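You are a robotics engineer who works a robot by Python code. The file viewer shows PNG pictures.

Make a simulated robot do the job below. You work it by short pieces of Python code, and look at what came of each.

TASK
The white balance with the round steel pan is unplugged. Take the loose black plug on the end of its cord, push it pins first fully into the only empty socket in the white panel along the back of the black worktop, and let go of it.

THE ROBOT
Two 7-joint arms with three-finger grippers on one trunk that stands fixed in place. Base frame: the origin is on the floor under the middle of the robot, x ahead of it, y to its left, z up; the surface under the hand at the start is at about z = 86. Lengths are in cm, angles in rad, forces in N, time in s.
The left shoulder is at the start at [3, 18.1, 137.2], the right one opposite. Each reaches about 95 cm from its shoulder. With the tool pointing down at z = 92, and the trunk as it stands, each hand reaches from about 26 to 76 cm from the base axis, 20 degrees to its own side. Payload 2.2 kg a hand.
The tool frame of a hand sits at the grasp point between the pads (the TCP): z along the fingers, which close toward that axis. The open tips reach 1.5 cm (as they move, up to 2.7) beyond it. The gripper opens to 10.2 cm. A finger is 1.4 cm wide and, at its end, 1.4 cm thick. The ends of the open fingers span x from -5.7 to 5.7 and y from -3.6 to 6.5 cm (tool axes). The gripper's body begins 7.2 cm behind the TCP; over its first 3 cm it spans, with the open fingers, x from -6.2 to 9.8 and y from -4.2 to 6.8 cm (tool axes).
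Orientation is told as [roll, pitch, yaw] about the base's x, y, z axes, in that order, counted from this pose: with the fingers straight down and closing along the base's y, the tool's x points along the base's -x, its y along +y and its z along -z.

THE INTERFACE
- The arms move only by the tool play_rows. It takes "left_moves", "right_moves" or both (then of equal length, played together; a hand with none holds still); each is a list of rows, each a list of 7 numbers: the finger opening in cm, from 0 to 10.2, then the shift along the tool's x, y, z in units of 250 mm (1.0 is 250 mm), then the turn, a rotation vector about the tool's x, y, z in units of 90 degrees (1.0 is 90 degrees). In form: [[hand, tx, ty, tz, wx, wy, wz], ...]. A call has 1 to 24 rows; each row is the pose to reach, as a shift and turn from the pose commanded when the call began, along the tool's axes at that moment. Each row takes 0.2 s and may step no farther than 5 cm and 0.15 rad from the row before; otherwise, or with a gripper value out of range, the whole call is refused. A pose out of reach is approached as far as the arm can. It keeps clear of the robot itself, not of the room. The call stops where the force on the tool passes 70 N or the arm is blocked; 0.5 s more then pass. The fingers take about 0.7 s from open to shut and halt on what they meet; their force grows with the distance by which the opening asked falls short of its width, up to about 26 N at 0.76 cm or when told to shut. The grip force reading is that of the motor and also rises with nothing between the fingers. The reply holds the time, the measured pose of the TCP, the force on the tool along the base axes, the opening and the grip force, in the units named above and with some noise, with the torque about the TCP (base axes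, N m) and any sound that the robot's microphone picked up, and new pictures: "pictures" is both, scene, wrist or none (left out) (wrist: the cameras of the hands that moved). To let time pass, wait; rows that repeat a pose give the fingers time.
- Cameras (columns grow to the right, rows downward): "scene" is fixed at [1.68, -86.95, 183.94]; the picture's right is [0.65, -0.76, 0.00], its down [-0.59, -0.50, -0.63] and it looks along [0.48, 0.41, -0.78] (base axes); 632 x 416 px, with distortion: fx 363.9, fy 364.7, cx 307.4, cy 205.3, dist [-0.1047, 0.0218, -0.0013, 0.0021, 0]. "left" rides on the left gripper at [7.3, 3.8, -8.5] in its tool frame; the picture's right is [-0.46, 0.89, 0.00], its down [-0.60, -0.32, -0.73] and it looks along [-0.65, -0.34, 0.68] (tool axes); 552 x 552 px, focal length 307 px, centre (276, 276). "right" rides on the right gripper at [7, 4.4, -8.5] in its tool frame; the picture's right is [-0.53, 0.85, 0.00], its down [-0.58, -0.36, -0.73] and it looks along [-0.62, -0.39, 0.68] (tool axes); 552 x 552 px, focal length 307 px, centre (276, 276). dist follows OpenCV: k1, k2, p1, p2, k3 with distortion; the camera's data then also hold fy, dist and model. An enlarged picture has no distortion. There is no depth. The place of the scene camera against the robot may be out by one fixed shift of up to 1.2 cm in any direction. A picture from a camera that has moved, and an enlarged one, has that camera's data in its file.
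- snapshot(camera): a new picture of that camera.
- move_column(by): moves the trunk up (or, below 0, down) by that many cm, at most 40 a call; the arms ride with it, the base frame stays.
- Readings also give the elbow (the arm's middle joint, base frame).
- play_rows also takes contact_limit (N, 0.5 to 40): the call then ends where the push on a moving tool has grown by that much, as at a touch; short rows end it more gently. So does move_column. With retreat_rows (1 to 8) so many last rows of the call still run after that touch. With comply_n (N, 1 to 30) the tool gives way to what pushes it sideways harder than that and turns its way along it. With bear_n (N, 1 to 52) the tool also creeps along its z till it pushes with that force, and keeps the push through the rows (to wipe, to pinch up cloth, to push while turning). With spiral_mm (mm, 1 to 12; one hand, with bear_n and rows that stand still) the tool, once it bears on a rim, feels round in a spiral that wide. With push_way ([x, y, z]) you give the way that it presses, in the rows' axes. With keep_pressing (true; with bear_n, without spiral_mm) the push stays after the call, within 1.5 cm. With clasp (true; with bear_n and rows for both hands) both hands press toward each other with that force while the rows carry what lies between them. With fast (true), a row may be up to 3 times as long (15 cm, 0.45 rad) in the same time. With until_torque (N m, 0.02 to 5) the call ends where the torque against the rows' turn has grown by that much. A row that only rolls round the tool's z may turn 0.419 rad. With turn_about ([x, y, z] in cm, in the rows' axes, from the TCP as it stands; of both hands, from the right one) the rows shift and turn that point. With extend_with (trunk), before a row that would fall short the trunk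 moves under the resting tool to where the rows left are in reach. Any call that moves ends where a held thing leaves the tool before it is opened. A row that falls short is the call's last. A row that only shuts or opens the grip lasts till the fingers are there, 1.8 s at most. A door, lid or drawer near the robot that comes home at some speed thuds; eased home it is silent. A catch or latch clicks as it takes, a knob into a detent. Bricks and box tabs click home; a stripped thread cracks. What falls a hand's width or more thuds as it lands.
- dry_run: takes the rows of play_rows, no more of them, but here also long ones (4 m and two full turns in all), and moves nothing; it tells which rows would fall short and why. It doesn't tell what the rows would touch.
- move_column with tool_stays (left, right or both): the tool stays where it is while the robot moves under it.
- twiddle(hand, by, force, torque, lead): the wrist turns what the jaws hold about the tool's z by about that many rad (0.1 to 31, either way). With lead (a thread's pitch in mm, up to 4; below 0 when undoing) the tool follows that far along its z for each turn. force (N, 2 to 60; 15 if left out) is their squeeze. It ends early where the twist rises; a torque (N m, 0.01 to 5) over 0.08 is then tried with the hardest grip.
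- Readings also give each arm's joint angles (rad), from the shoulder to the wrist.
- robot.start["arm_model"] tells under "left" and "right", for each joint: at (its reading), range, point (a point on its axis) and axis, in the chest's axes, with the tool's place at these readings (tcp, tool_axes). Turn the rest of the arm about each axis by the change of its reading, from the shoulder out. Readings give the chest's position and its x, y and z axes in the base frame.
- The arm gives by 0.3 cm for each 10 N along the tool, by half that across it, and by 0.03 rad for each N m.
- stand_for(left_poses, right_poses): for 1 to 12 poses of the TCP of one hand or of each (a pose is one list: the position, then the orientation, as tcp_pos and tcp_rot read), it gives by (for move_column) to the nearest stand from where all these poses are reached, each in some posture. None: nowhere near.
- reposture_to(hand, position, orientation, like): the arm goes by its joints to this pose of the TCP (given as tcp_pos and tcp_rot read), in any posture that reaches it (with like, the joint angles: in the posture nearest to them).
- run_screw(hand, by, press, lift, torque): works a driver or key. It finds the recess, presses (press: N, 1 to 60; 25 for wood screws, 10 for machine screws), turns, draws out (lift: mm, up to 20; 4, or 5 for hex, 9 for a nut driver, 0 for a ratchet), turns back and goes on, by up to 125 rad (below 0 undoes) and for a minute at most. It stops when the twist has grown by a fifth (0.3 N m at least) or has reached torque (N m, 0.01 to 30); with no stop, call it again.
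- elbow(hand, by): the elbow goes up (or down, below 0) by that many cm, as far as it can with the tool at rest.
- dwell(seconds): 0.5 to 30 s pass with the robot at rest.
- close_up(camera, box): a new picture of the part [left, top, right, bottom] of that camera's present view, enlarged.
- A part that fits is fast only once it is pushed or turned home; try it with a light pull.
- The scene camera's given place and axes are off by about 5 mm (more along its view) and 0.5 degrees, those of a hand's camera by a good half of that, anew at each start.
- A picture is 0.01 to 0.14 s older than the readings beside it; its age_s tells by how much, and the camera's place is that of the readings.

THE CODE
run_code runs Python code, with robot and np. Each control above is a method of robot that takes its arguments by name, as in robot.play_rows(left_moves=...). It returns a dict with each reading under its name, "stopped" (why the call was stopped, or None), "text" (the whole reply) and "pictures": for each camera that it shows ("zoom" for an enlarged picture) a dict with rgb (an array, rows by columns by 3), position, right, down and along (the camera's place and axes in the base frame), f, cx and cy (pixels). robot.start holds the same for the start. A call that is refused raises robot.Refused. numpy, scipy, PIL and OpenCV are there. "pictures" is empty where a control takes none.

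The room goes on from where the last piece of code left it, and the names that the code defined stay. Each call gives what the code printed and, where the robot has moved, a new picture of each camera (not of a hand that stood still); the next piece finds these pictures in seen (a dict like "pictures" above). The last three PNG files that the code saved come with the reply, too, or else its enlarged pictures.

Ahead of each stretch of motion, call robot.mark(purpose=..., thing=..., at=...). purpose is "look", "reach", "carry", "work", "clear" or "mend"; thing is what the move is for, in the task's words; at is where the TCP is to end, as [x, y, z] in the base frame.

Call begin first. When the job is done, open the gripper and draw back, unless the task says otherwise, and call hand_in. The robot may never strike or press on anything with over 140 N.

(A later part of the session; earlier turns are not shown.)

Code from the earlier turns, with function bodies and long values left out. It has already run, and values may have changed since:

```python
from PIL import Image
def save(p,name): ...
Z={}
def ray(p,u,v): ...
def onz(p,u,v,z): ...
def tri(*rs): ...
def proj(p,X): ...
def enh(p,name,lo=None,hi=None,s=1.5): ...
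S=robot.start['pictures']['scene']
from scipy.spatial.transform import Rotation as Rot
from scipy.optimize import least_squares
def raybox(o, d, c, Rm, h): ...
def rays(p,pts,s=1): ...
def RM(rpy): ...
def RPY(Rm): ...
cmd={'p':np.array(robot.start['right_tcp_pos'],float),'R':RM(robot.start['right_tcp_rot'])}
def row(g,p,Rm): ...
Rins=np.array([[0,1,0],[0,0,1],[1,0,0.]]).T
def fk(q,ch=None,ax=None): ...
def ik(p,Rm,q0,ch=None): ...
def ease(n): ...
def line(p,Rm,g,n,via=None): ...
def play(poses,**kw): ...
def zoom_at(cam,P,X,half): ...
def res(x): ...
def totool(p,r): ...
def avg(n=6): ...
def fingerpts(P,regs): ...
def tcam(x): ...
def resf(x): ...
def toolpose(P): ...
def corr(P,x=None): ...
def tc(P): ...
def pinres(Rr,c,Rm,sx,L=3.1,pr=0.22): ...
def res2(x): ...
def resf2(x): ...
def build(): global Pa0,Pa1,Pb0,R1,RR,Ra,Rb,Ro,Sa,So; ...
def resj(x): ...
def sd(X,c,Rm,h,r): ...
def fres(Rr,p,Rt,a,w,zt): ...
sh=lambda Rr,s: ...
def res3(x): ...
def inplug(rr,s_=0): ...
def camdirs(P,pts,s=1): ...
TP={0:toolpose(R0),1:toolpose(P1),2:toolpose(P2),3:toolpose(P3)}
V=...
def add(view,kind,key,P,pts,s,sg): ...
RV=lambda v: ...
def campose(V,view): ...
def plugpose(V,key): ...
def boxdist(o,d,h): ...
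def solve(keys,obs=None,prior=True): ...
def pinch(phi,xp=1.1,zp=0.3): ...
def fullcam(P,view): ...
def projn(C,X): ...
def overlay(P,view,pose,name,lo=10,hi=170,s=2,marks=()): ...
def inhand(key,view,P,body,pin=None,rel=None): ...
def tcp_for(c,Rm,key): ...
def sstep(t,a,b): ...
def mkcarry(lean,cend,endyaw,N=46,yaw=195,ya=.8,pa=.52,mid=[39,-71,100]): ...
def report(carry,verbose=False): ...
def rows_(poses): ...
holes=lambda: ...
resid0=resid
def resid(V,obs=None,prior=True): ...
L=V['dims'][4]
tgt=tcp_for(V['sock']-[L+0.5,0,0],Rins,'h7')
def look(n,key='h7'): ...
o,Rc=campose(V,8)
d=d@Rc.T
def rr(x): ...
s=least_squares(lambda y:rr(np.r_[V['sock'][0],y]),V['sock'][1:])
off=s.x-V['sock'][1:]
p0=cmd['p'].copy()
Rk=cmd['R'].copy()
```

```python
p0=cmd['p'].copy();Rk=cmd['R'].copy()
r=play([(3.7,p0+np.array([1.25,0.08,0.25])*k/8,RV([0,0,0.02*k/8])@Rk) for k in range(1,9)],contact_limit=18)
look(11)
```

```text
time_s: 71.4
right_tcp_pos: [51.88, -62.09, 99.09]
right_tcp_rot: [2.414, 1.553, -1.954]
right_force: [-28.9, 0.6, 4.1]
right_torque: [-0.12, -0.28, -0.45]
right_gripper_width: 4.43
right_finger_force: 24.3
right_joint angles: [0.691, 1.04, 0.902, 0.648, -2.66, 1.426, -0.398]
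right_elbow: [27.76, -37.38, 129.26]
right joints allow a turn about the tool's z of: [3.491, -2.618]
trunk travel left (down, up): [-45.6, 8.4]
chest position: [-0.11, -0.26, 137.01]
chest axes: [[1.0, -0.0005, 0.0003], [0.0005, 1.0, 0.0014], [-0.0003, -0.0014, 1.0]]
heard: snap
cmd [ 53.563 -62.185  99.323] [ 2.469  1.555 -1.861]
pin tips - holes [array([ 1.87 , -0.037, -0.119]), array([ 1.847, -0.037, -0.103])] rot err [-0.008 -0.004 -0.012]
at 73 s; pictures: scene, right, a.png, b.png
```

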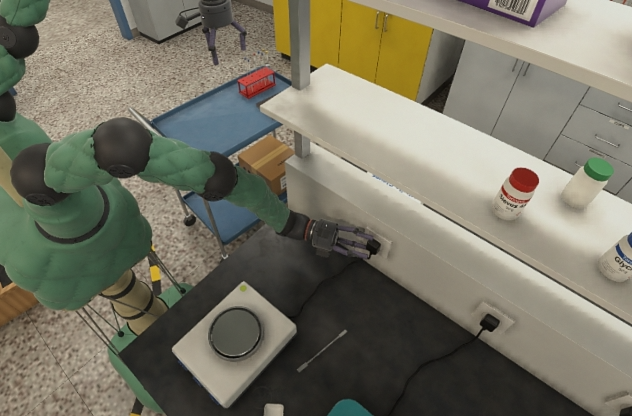

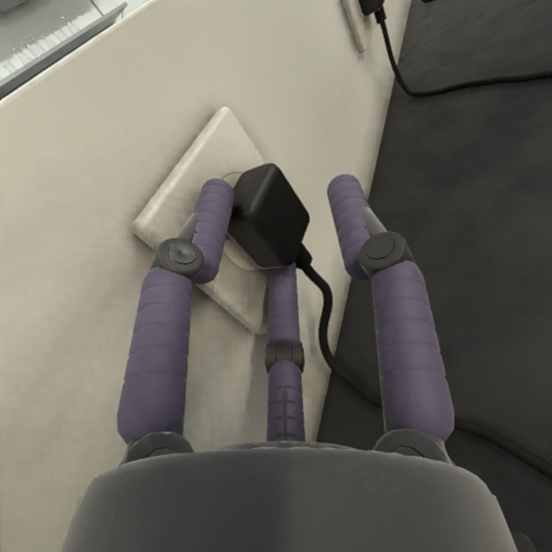

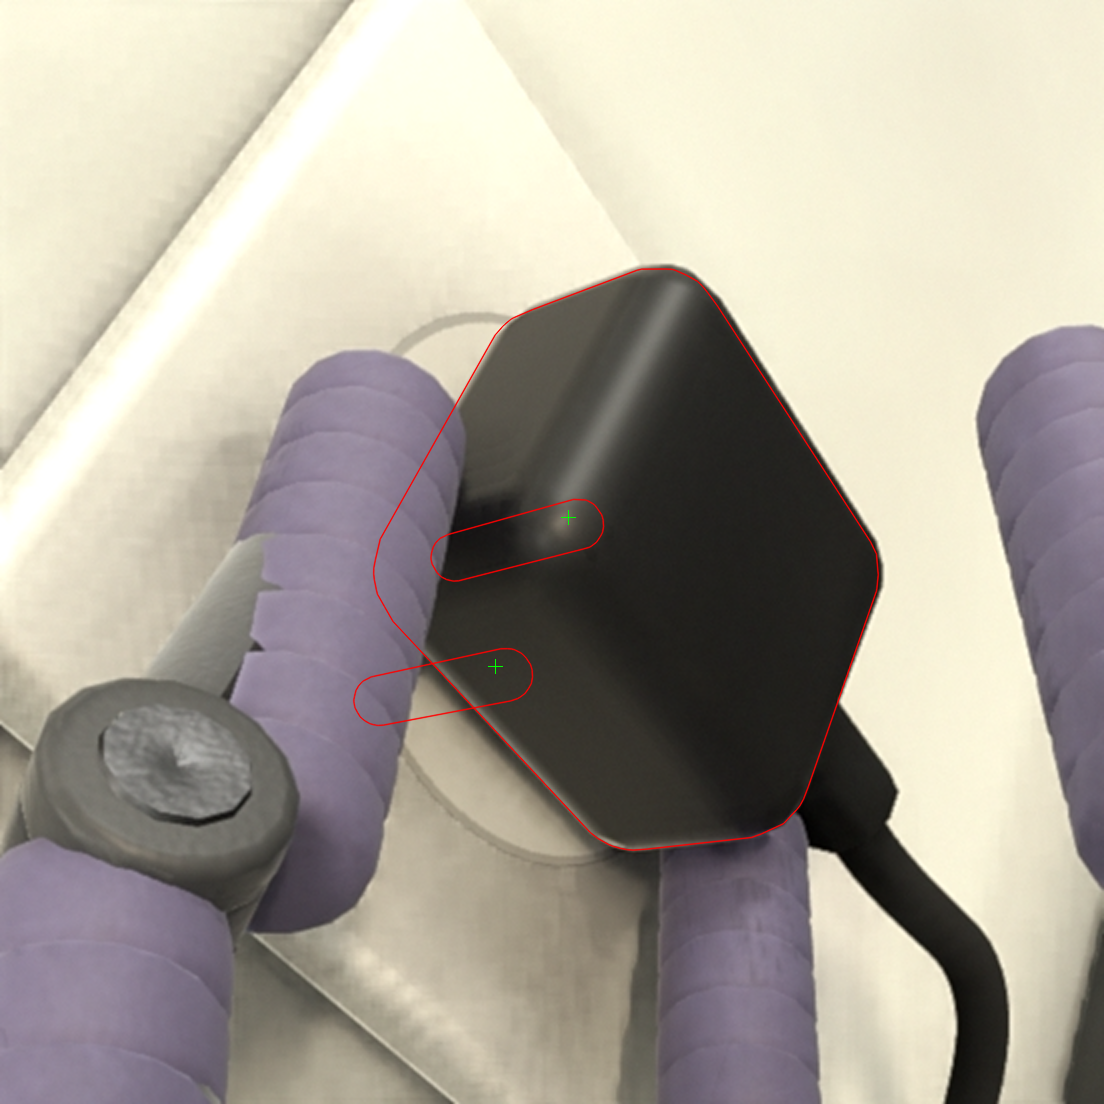

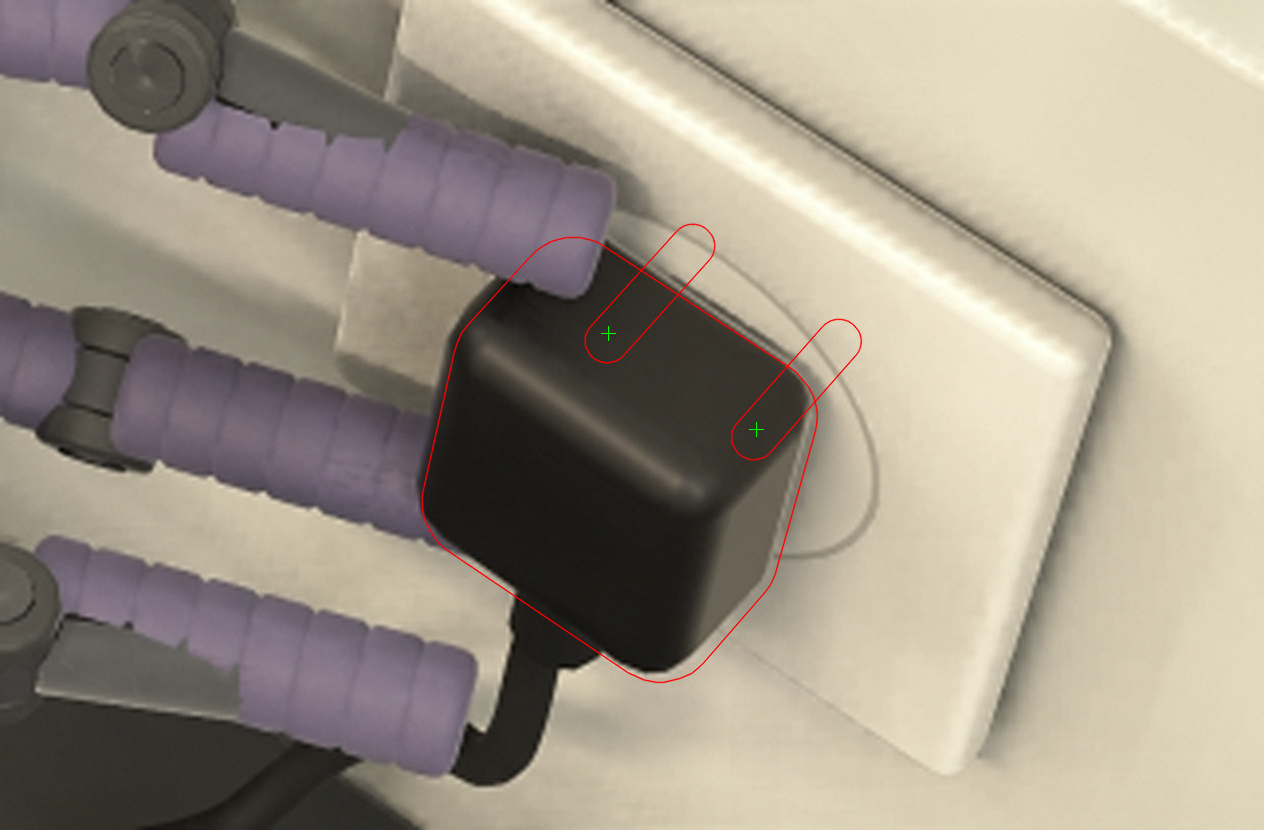

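```python
o_s11=[(608,244),(650,271),(720,318),(785,362),(803,383),(807,410),(798,450),(783,510),(768,570),(755,588),(720,628),(690,657),(668,670),(645,672),(615,660),(560,624),(515,593),(460,555),(432,535),(419,510),(418,480),(430,420),(445,360),(455,332),(480,300)]
V['fin']=np.r_[V['sock']-[1.2,0,0],Rot.from_matrix(Rins).as_rotvec()]
hs=[('s','hole+','sock',camdirs(Z['s8'],[(605.3,331.5)],2),.01),('s','hole-','sock',camdirs(Z['s8'],[(752.5,427.5)],2),.01)]
s=least_squares(lambda y:resid0({**V,'sock':np.r_[V['sock'][0],y]},hs,False),V['sock'][1:]);sk=np.r_[V['sock'][0],s.x];print(sk-V['sock'])
def gap(P,pts):
    ob=[('s','body','fin',camdirs(P,pts,2),.03)]
    def f(x):
        W={**V,'fin':np.r_[sk+x[:3]-[V['dims'][2],0,0],Rot.from_matrix(RV(x[3:6])@Rins).as_rotvec()]}
        return np.r_[resid0(W,ob,False)+x[6]/.03,x[1:3]/.03,x[3:6]/.02]
    s=least_squares(f,np.zeros(7));print('offset from fully seated',s.x,np.sqrt(np.diag(np.linalg.inv(s.jac.T@s.jac))))
gap(Z['s11'],o_s11)
# hand camera: ring against plug
V['h11']=V['h7'].copy()
o_11=[(462,398),(480,365),(497,336),(525,311),(580,287),(635,267),(670,264),(700,278),(722,300),(770,373),(820,452),(875,535),(883,565),(880,595),(860,648),(840,702),(820,755),(803,803),(785,826),(750,838),(690,845),(630,850),(595,835),(540,777),(480,712),(428,655)]
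solve(['h11'],inhand('h11',11,Z['r11'],o_11),False)
d=camdirs(Z['r11'],[(396,351),(425,328),(460,317),(500,318),(407,760),(440,804),(490,843),(550,861),(605,858)],2);o,Rc=campose(V,11);d=d@Rc.T
c,Rm=plugpose(V,('h11',11));oo=Rm.T@(o-c);dd=d@Rm
def f(x):
    X=oo+dd*((V['dims'][2]+x[2]-oo[2])/dd[:,2])[:,None];return np.r_[(np.linalg.norm(X[:,:2]-x[:2],axis=1)-V['ring'][0])/.02,x[:2]/.03]
s=least_squares(f,np.zeros(3));print('hand camera: gap',s.x,s.fun)
```

```text
[ 0.     0.028 -0.02 ]
offset from fully seated [-0.069  0.037  0.009 -0.009  0.004 -0.013  0.016] [0.021 0.011 0.029 0.009 0.013 0.011 0.009]
h11 [ 0.101 -0.774  3.234  0.933  0.926 -1.345] +- [0.023 0.016 0.032 0.023 0.016 0.014]
rms 0.31555493679785523
hand camera: gap [-0.03 -0.   -0.02] [ 0.652  0.733 -0.347 -1.802 -0.974  0.137 -0.015 -1.202  0.206 -1.003
 -0.01 ]
at 73 s; pictures: none, as the robot has not moved
```

```python
pa=TP[11][0].copy();print(pa)
tgt=np.array([pa[0]-0.25,-62.24,99.08])
robot.mark(purpose='work',thing='light pull on the black plug in the socket',at=list(map(float,tgt)))
poses=line(tgt,TP[9][1],3.7,6)
r=play(poses+[poses[-1]]*2)
look(12,'h11')
```

```text
[ 51.947 -62.217  98.991]
time_s: 75.9
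right_tcp_pos: [51.83, -62.13, 99.07]
right_tcp_rot: [2.158, 1.553, -2.187]
right_force: [7.5, -2.9, -1.8]
right_mean force: [6.29, -2.69, -1.43]
right_torque: [0.04, 0.01, -0.05]
right_gripper_width: 4.43
right_finger_force: 24.3
right_joint angles: [0.705, 1.004, 0.929, 0.677, -2.69, 1.433, -0.379]
right_elbow: [27.55, -37.57, 129.95]
right joints allow a turn about the tool's z of: [3.491, -2.618]
trunk travel left (down, up): [-45.6, 8.4]
chest position: [0.77, -0.34, 136.95]
chest axes: [[1.0, 0.0006, -0.0046], [-0.0006, 1.0, 0.0023], [0.0046, -0.0023, 1.0]]
cmd [ 51.697 -62.24   99.08 ] [ 2.469  1.555 -1.881]
pin tips - holes [array([ 1.773,  0.014, -0.013]), array([ 1.779,  0.014, -0.015])] rot err [0.001 0.006 0.003]
at 78 s; pictures: scene, right, left, a.png, b.png
```

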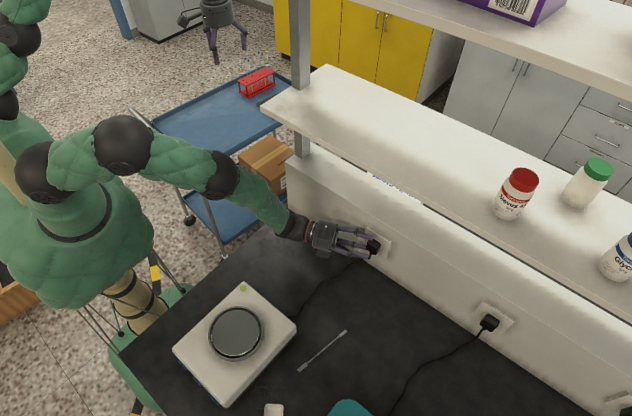

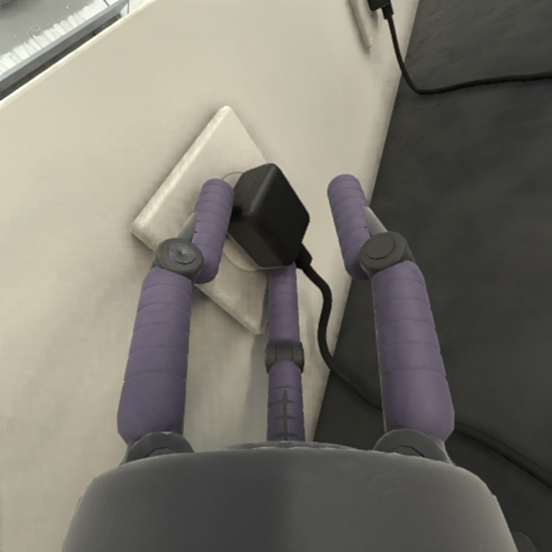

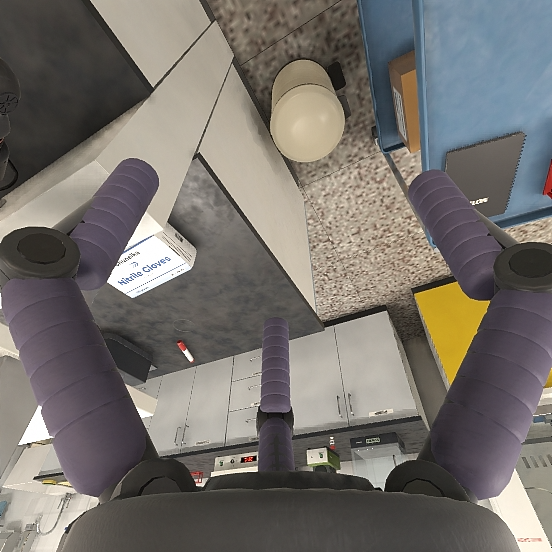

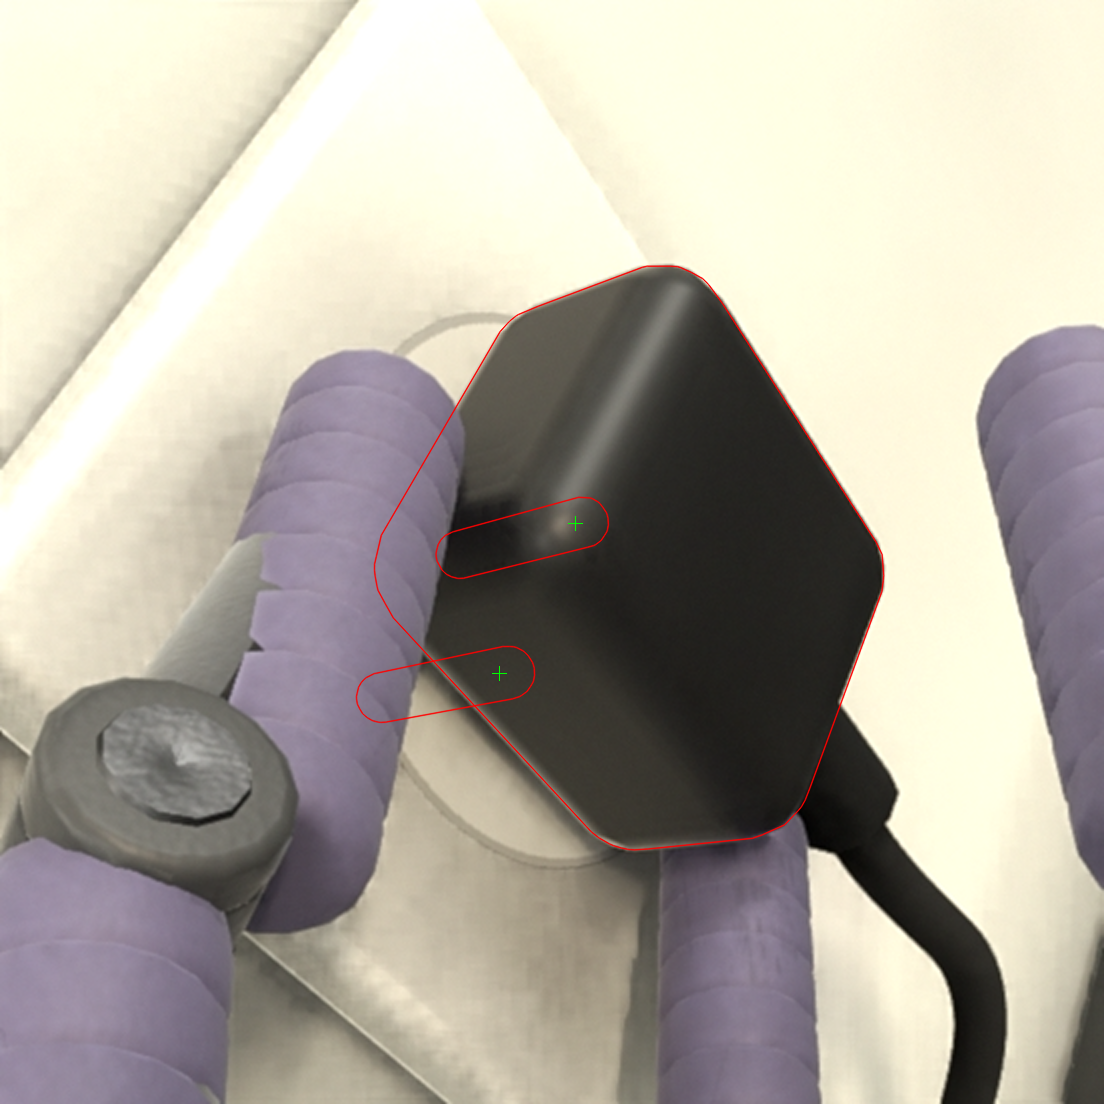

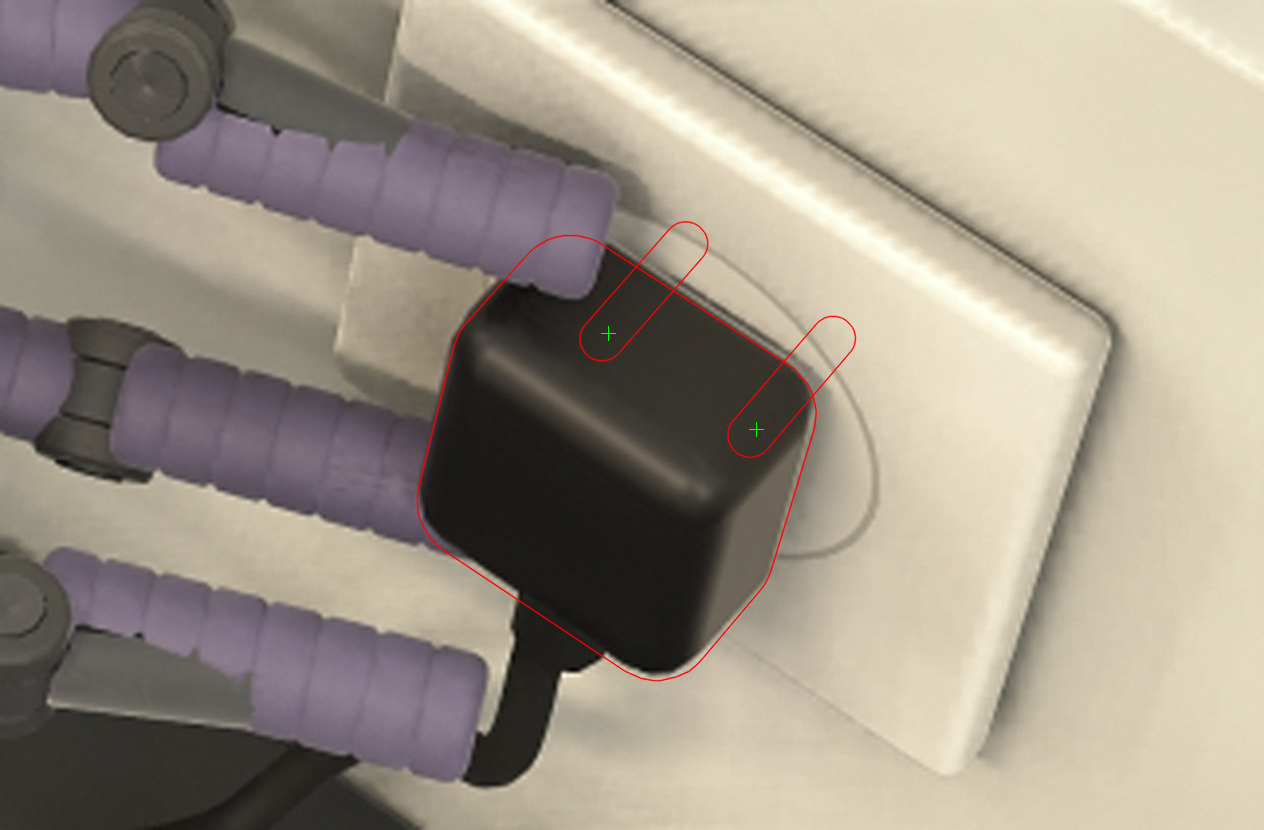

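```python
p0=cmd['p'].copy();Rk=cmd['R'].copy()
dirn=-Rk[:,2]+np.array([-0.25,0,0]);dirn/=np.linalg.norm(dirn)
poses=[(5.4,p0,Rk)]
for s_,g,up,yw in[(0.3,5.4,0,0),(0.9,5.8,0,0),(1.8,6.3,0,0),(3,7,0,1),(4.5,7.8,.3,2.5),(6.2,8.6,1,4),(8,9.4,2,6),(9.6,10,3.2,8),(11,10,4.3,9.5),(12,10,5.1,10.5),(12.5,10,5.5,11)]:
    poses.append((g,p0+dirn*s_+[0,0,up],RV([0,0,-np.radians(yw)])@Rk))
dr=robot.dry_run(right_moves=rows_(poses))['text'];print(dr)
if 'every row' in dr:
    robot.mark(purpose='clear',thing='black plug in the socket',at=list(map(float,poses[-1][1])))
    r=play(poses)
    P=robot.snapshot(camera='right')['pictures']['right']
    Z['r13']=zoom_at('right',corr(P),V['sock']-[1,0,0],50);TP[13]=toolpose(Z['r13'])
    Z['s13']=robot.close_up(camera='scene',box=[354,229,394,261])['pictures']['zoom']
    enh(Z['r13'],'a.png',lo=0,hi=220,s=2)
    overlay(Z['s13'],'s',(sk-[V['dims'][2],0,0],Rins),'b.png',lo=0,hi=220)
    Sn=robot.snapshot(camera='scene')['pictures']['scene']
    Image.fromarray(np.vstack([S['rgb'],Sn['rgb']])).save('c.png')
```

```text
every row is in reach
time_s: 84.4
right_tcp_pos: [44.83, -51.67, 104.48]
right_tcp_rot: [2.286, 1.553, -2.254]
right_force: [-0.3, -0.4, -0.5]
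right_torque: [-0.01, -0.01, -0.01]
right_gripper_width: 9.78
right_finger_force: 0.1
right_joint angles: [0.52, 0.716, 1.173, 0.935, -2.337, 1.716, -0.316]
right_elbow: [27.92, -32.98, 136.8]
right joints allow a turn about the tool's z of: [3.491, -2.793]
trunk travel left (down, up): [-45.6, 8.4]
chest position: [0.37, -0.15, 137.09]
chest axes: [[1.0, 0.0, -0.0034], [0.0, 1.0, 0.0014], [0.0034, -0.0014, 1.0]]
cmd [ 44.911 -51.743 104.44 ] [ 2.469  1.555 -2.073]
at 84 s; pictures: scene, right, a.png, b.png, c.png
```

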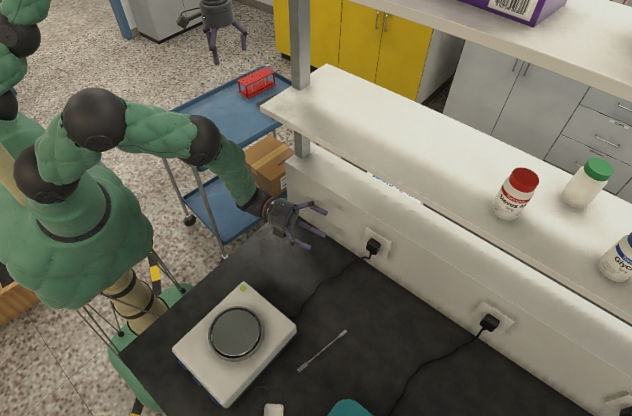

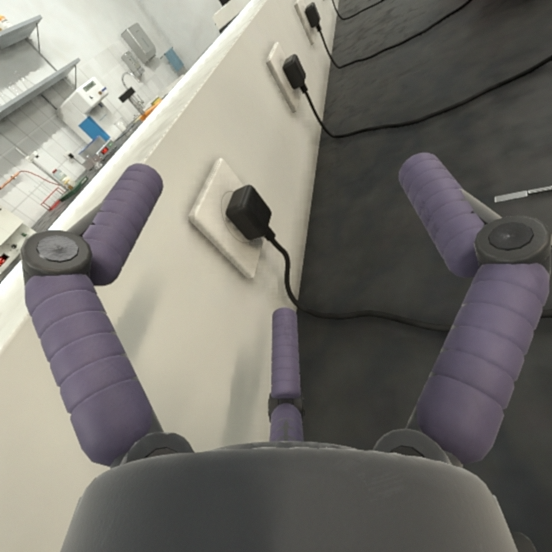

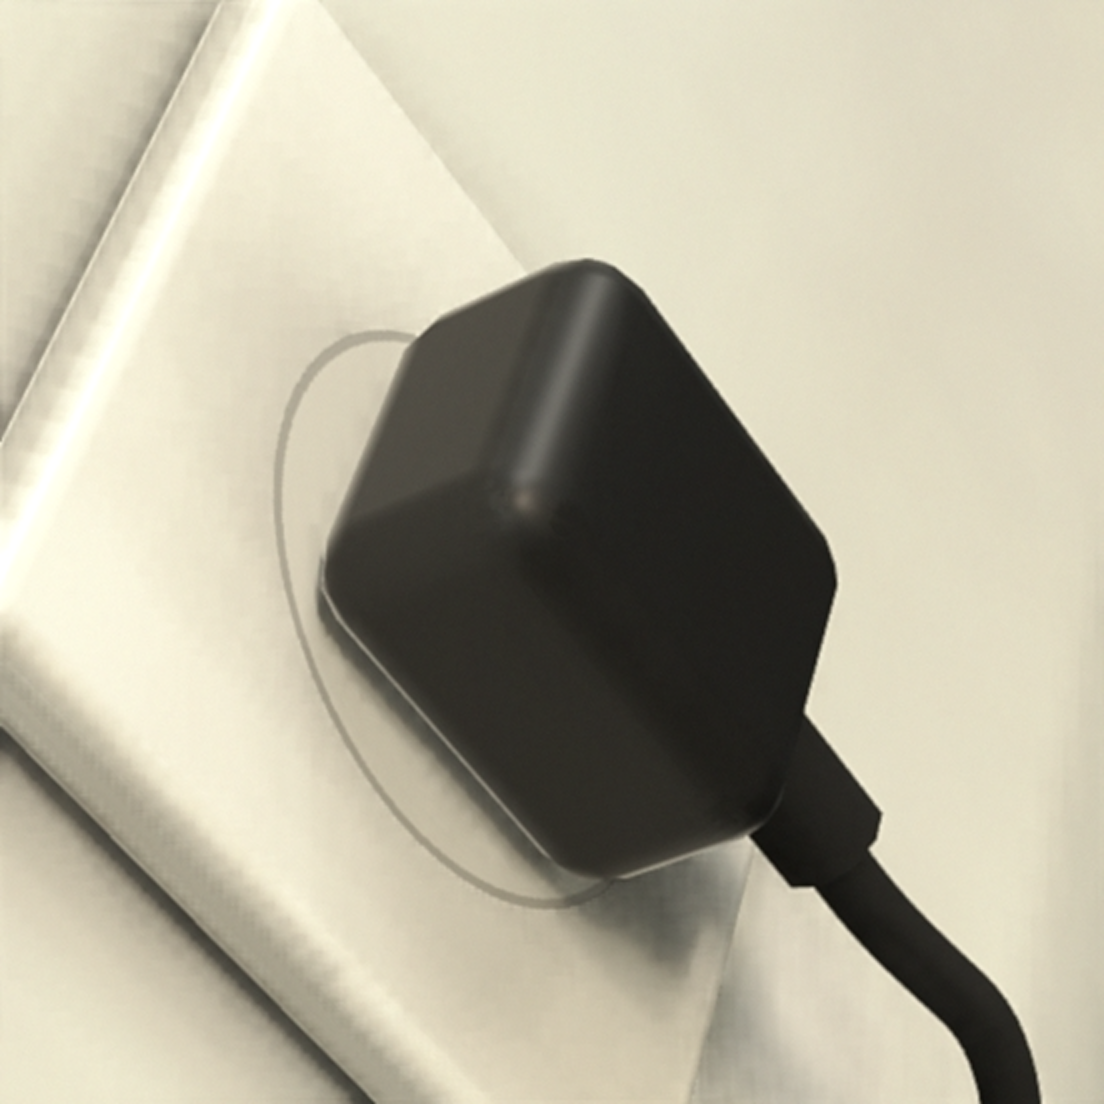

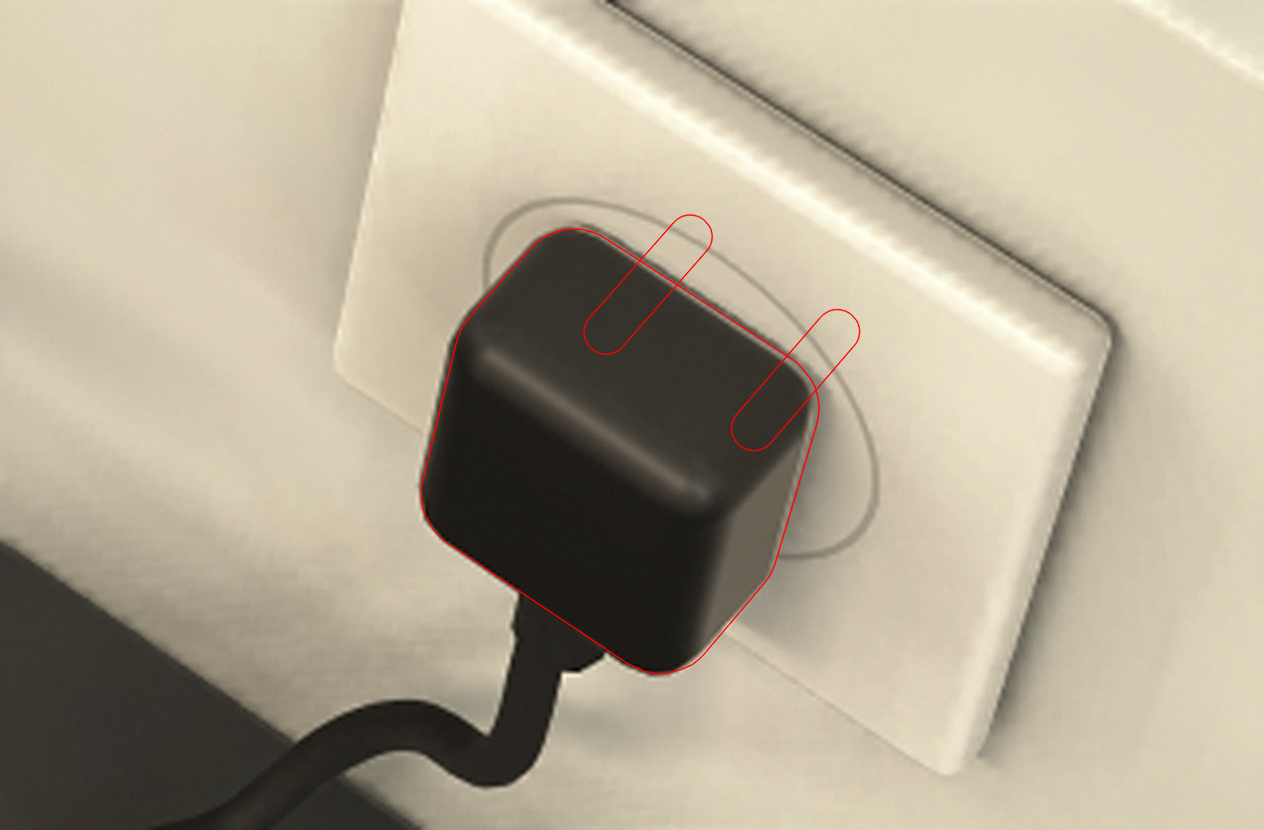

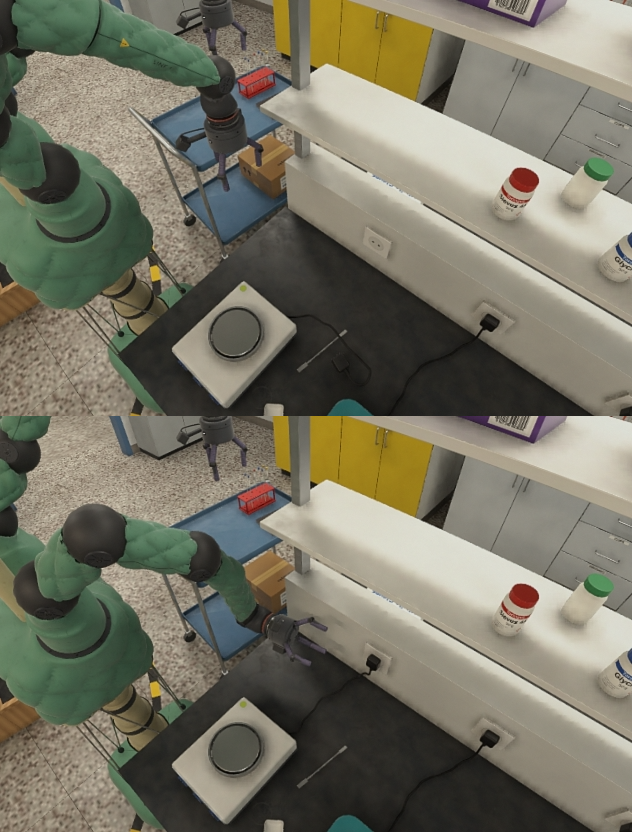

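```python
o_13=[(585,258),(612,266),(645,298),(700,372),(760,452),(815,525),(830,548),(837,583),(822,645),(805,712),(749,833),(690,856),(625,878),(590,877),(555,861),(500,802),(440,735),(385,675),(338,621),(325,590),(327,553),(350,490),(382,415),(412,347),(435,324),(480,298),(530,273),(560,262)]
ob=[(13,'body','fin',camdirs(Z['r13'],o_13,2),.02)]
dr_=camdirs(Z['r13'],[(405,337),(375,335),(335,348),(300,390),(282,445),(278,510),(289,595),(320,690),(365,775),(415,837),(470,882),(535,904),(590,895)],2);o,Rc=campose(V,13);dr_=dr_@Rc.T
def f(x):
    sk_=V['sock']+x[6:9]
    W={**V,'fin':np.r_[sk_+x[:3]-[V['dims'][2],0,0],Rot.from_matrix(RV(x[3:6])@Rins).as_rotvec()]}
    X=o+dr_*((sk_[0]-o[0])/dr_[:,0])[:,None]
    return np.r_[resid0(W,ob,False),(np.linalg.norm(X-sk_,axis=1)-V['ring'][0])/.02,x[1:3]/.03,x[3:6]/.02,x[6:9]/.2]
s=least_squares(f,np.zeros(9));print(s.x,np.sqrt(np.diag(np.linalg.inv(s.jac.T@s.jac))),np.sqrt(np.mean(s.fun**2)))
```

```text
[-0.012  0.009 -0.001 -0.001  0.007 -0.004 -0.084  0.112 -0.132] [0.022 0.025 0.016 0.009 0.007 0.009 0.035 0.041 0.024] 0.5594419549950455
at 84 s; pictures: none, as the robot has not moved
```

Request:
hand_in()

```text
Handed in.
```

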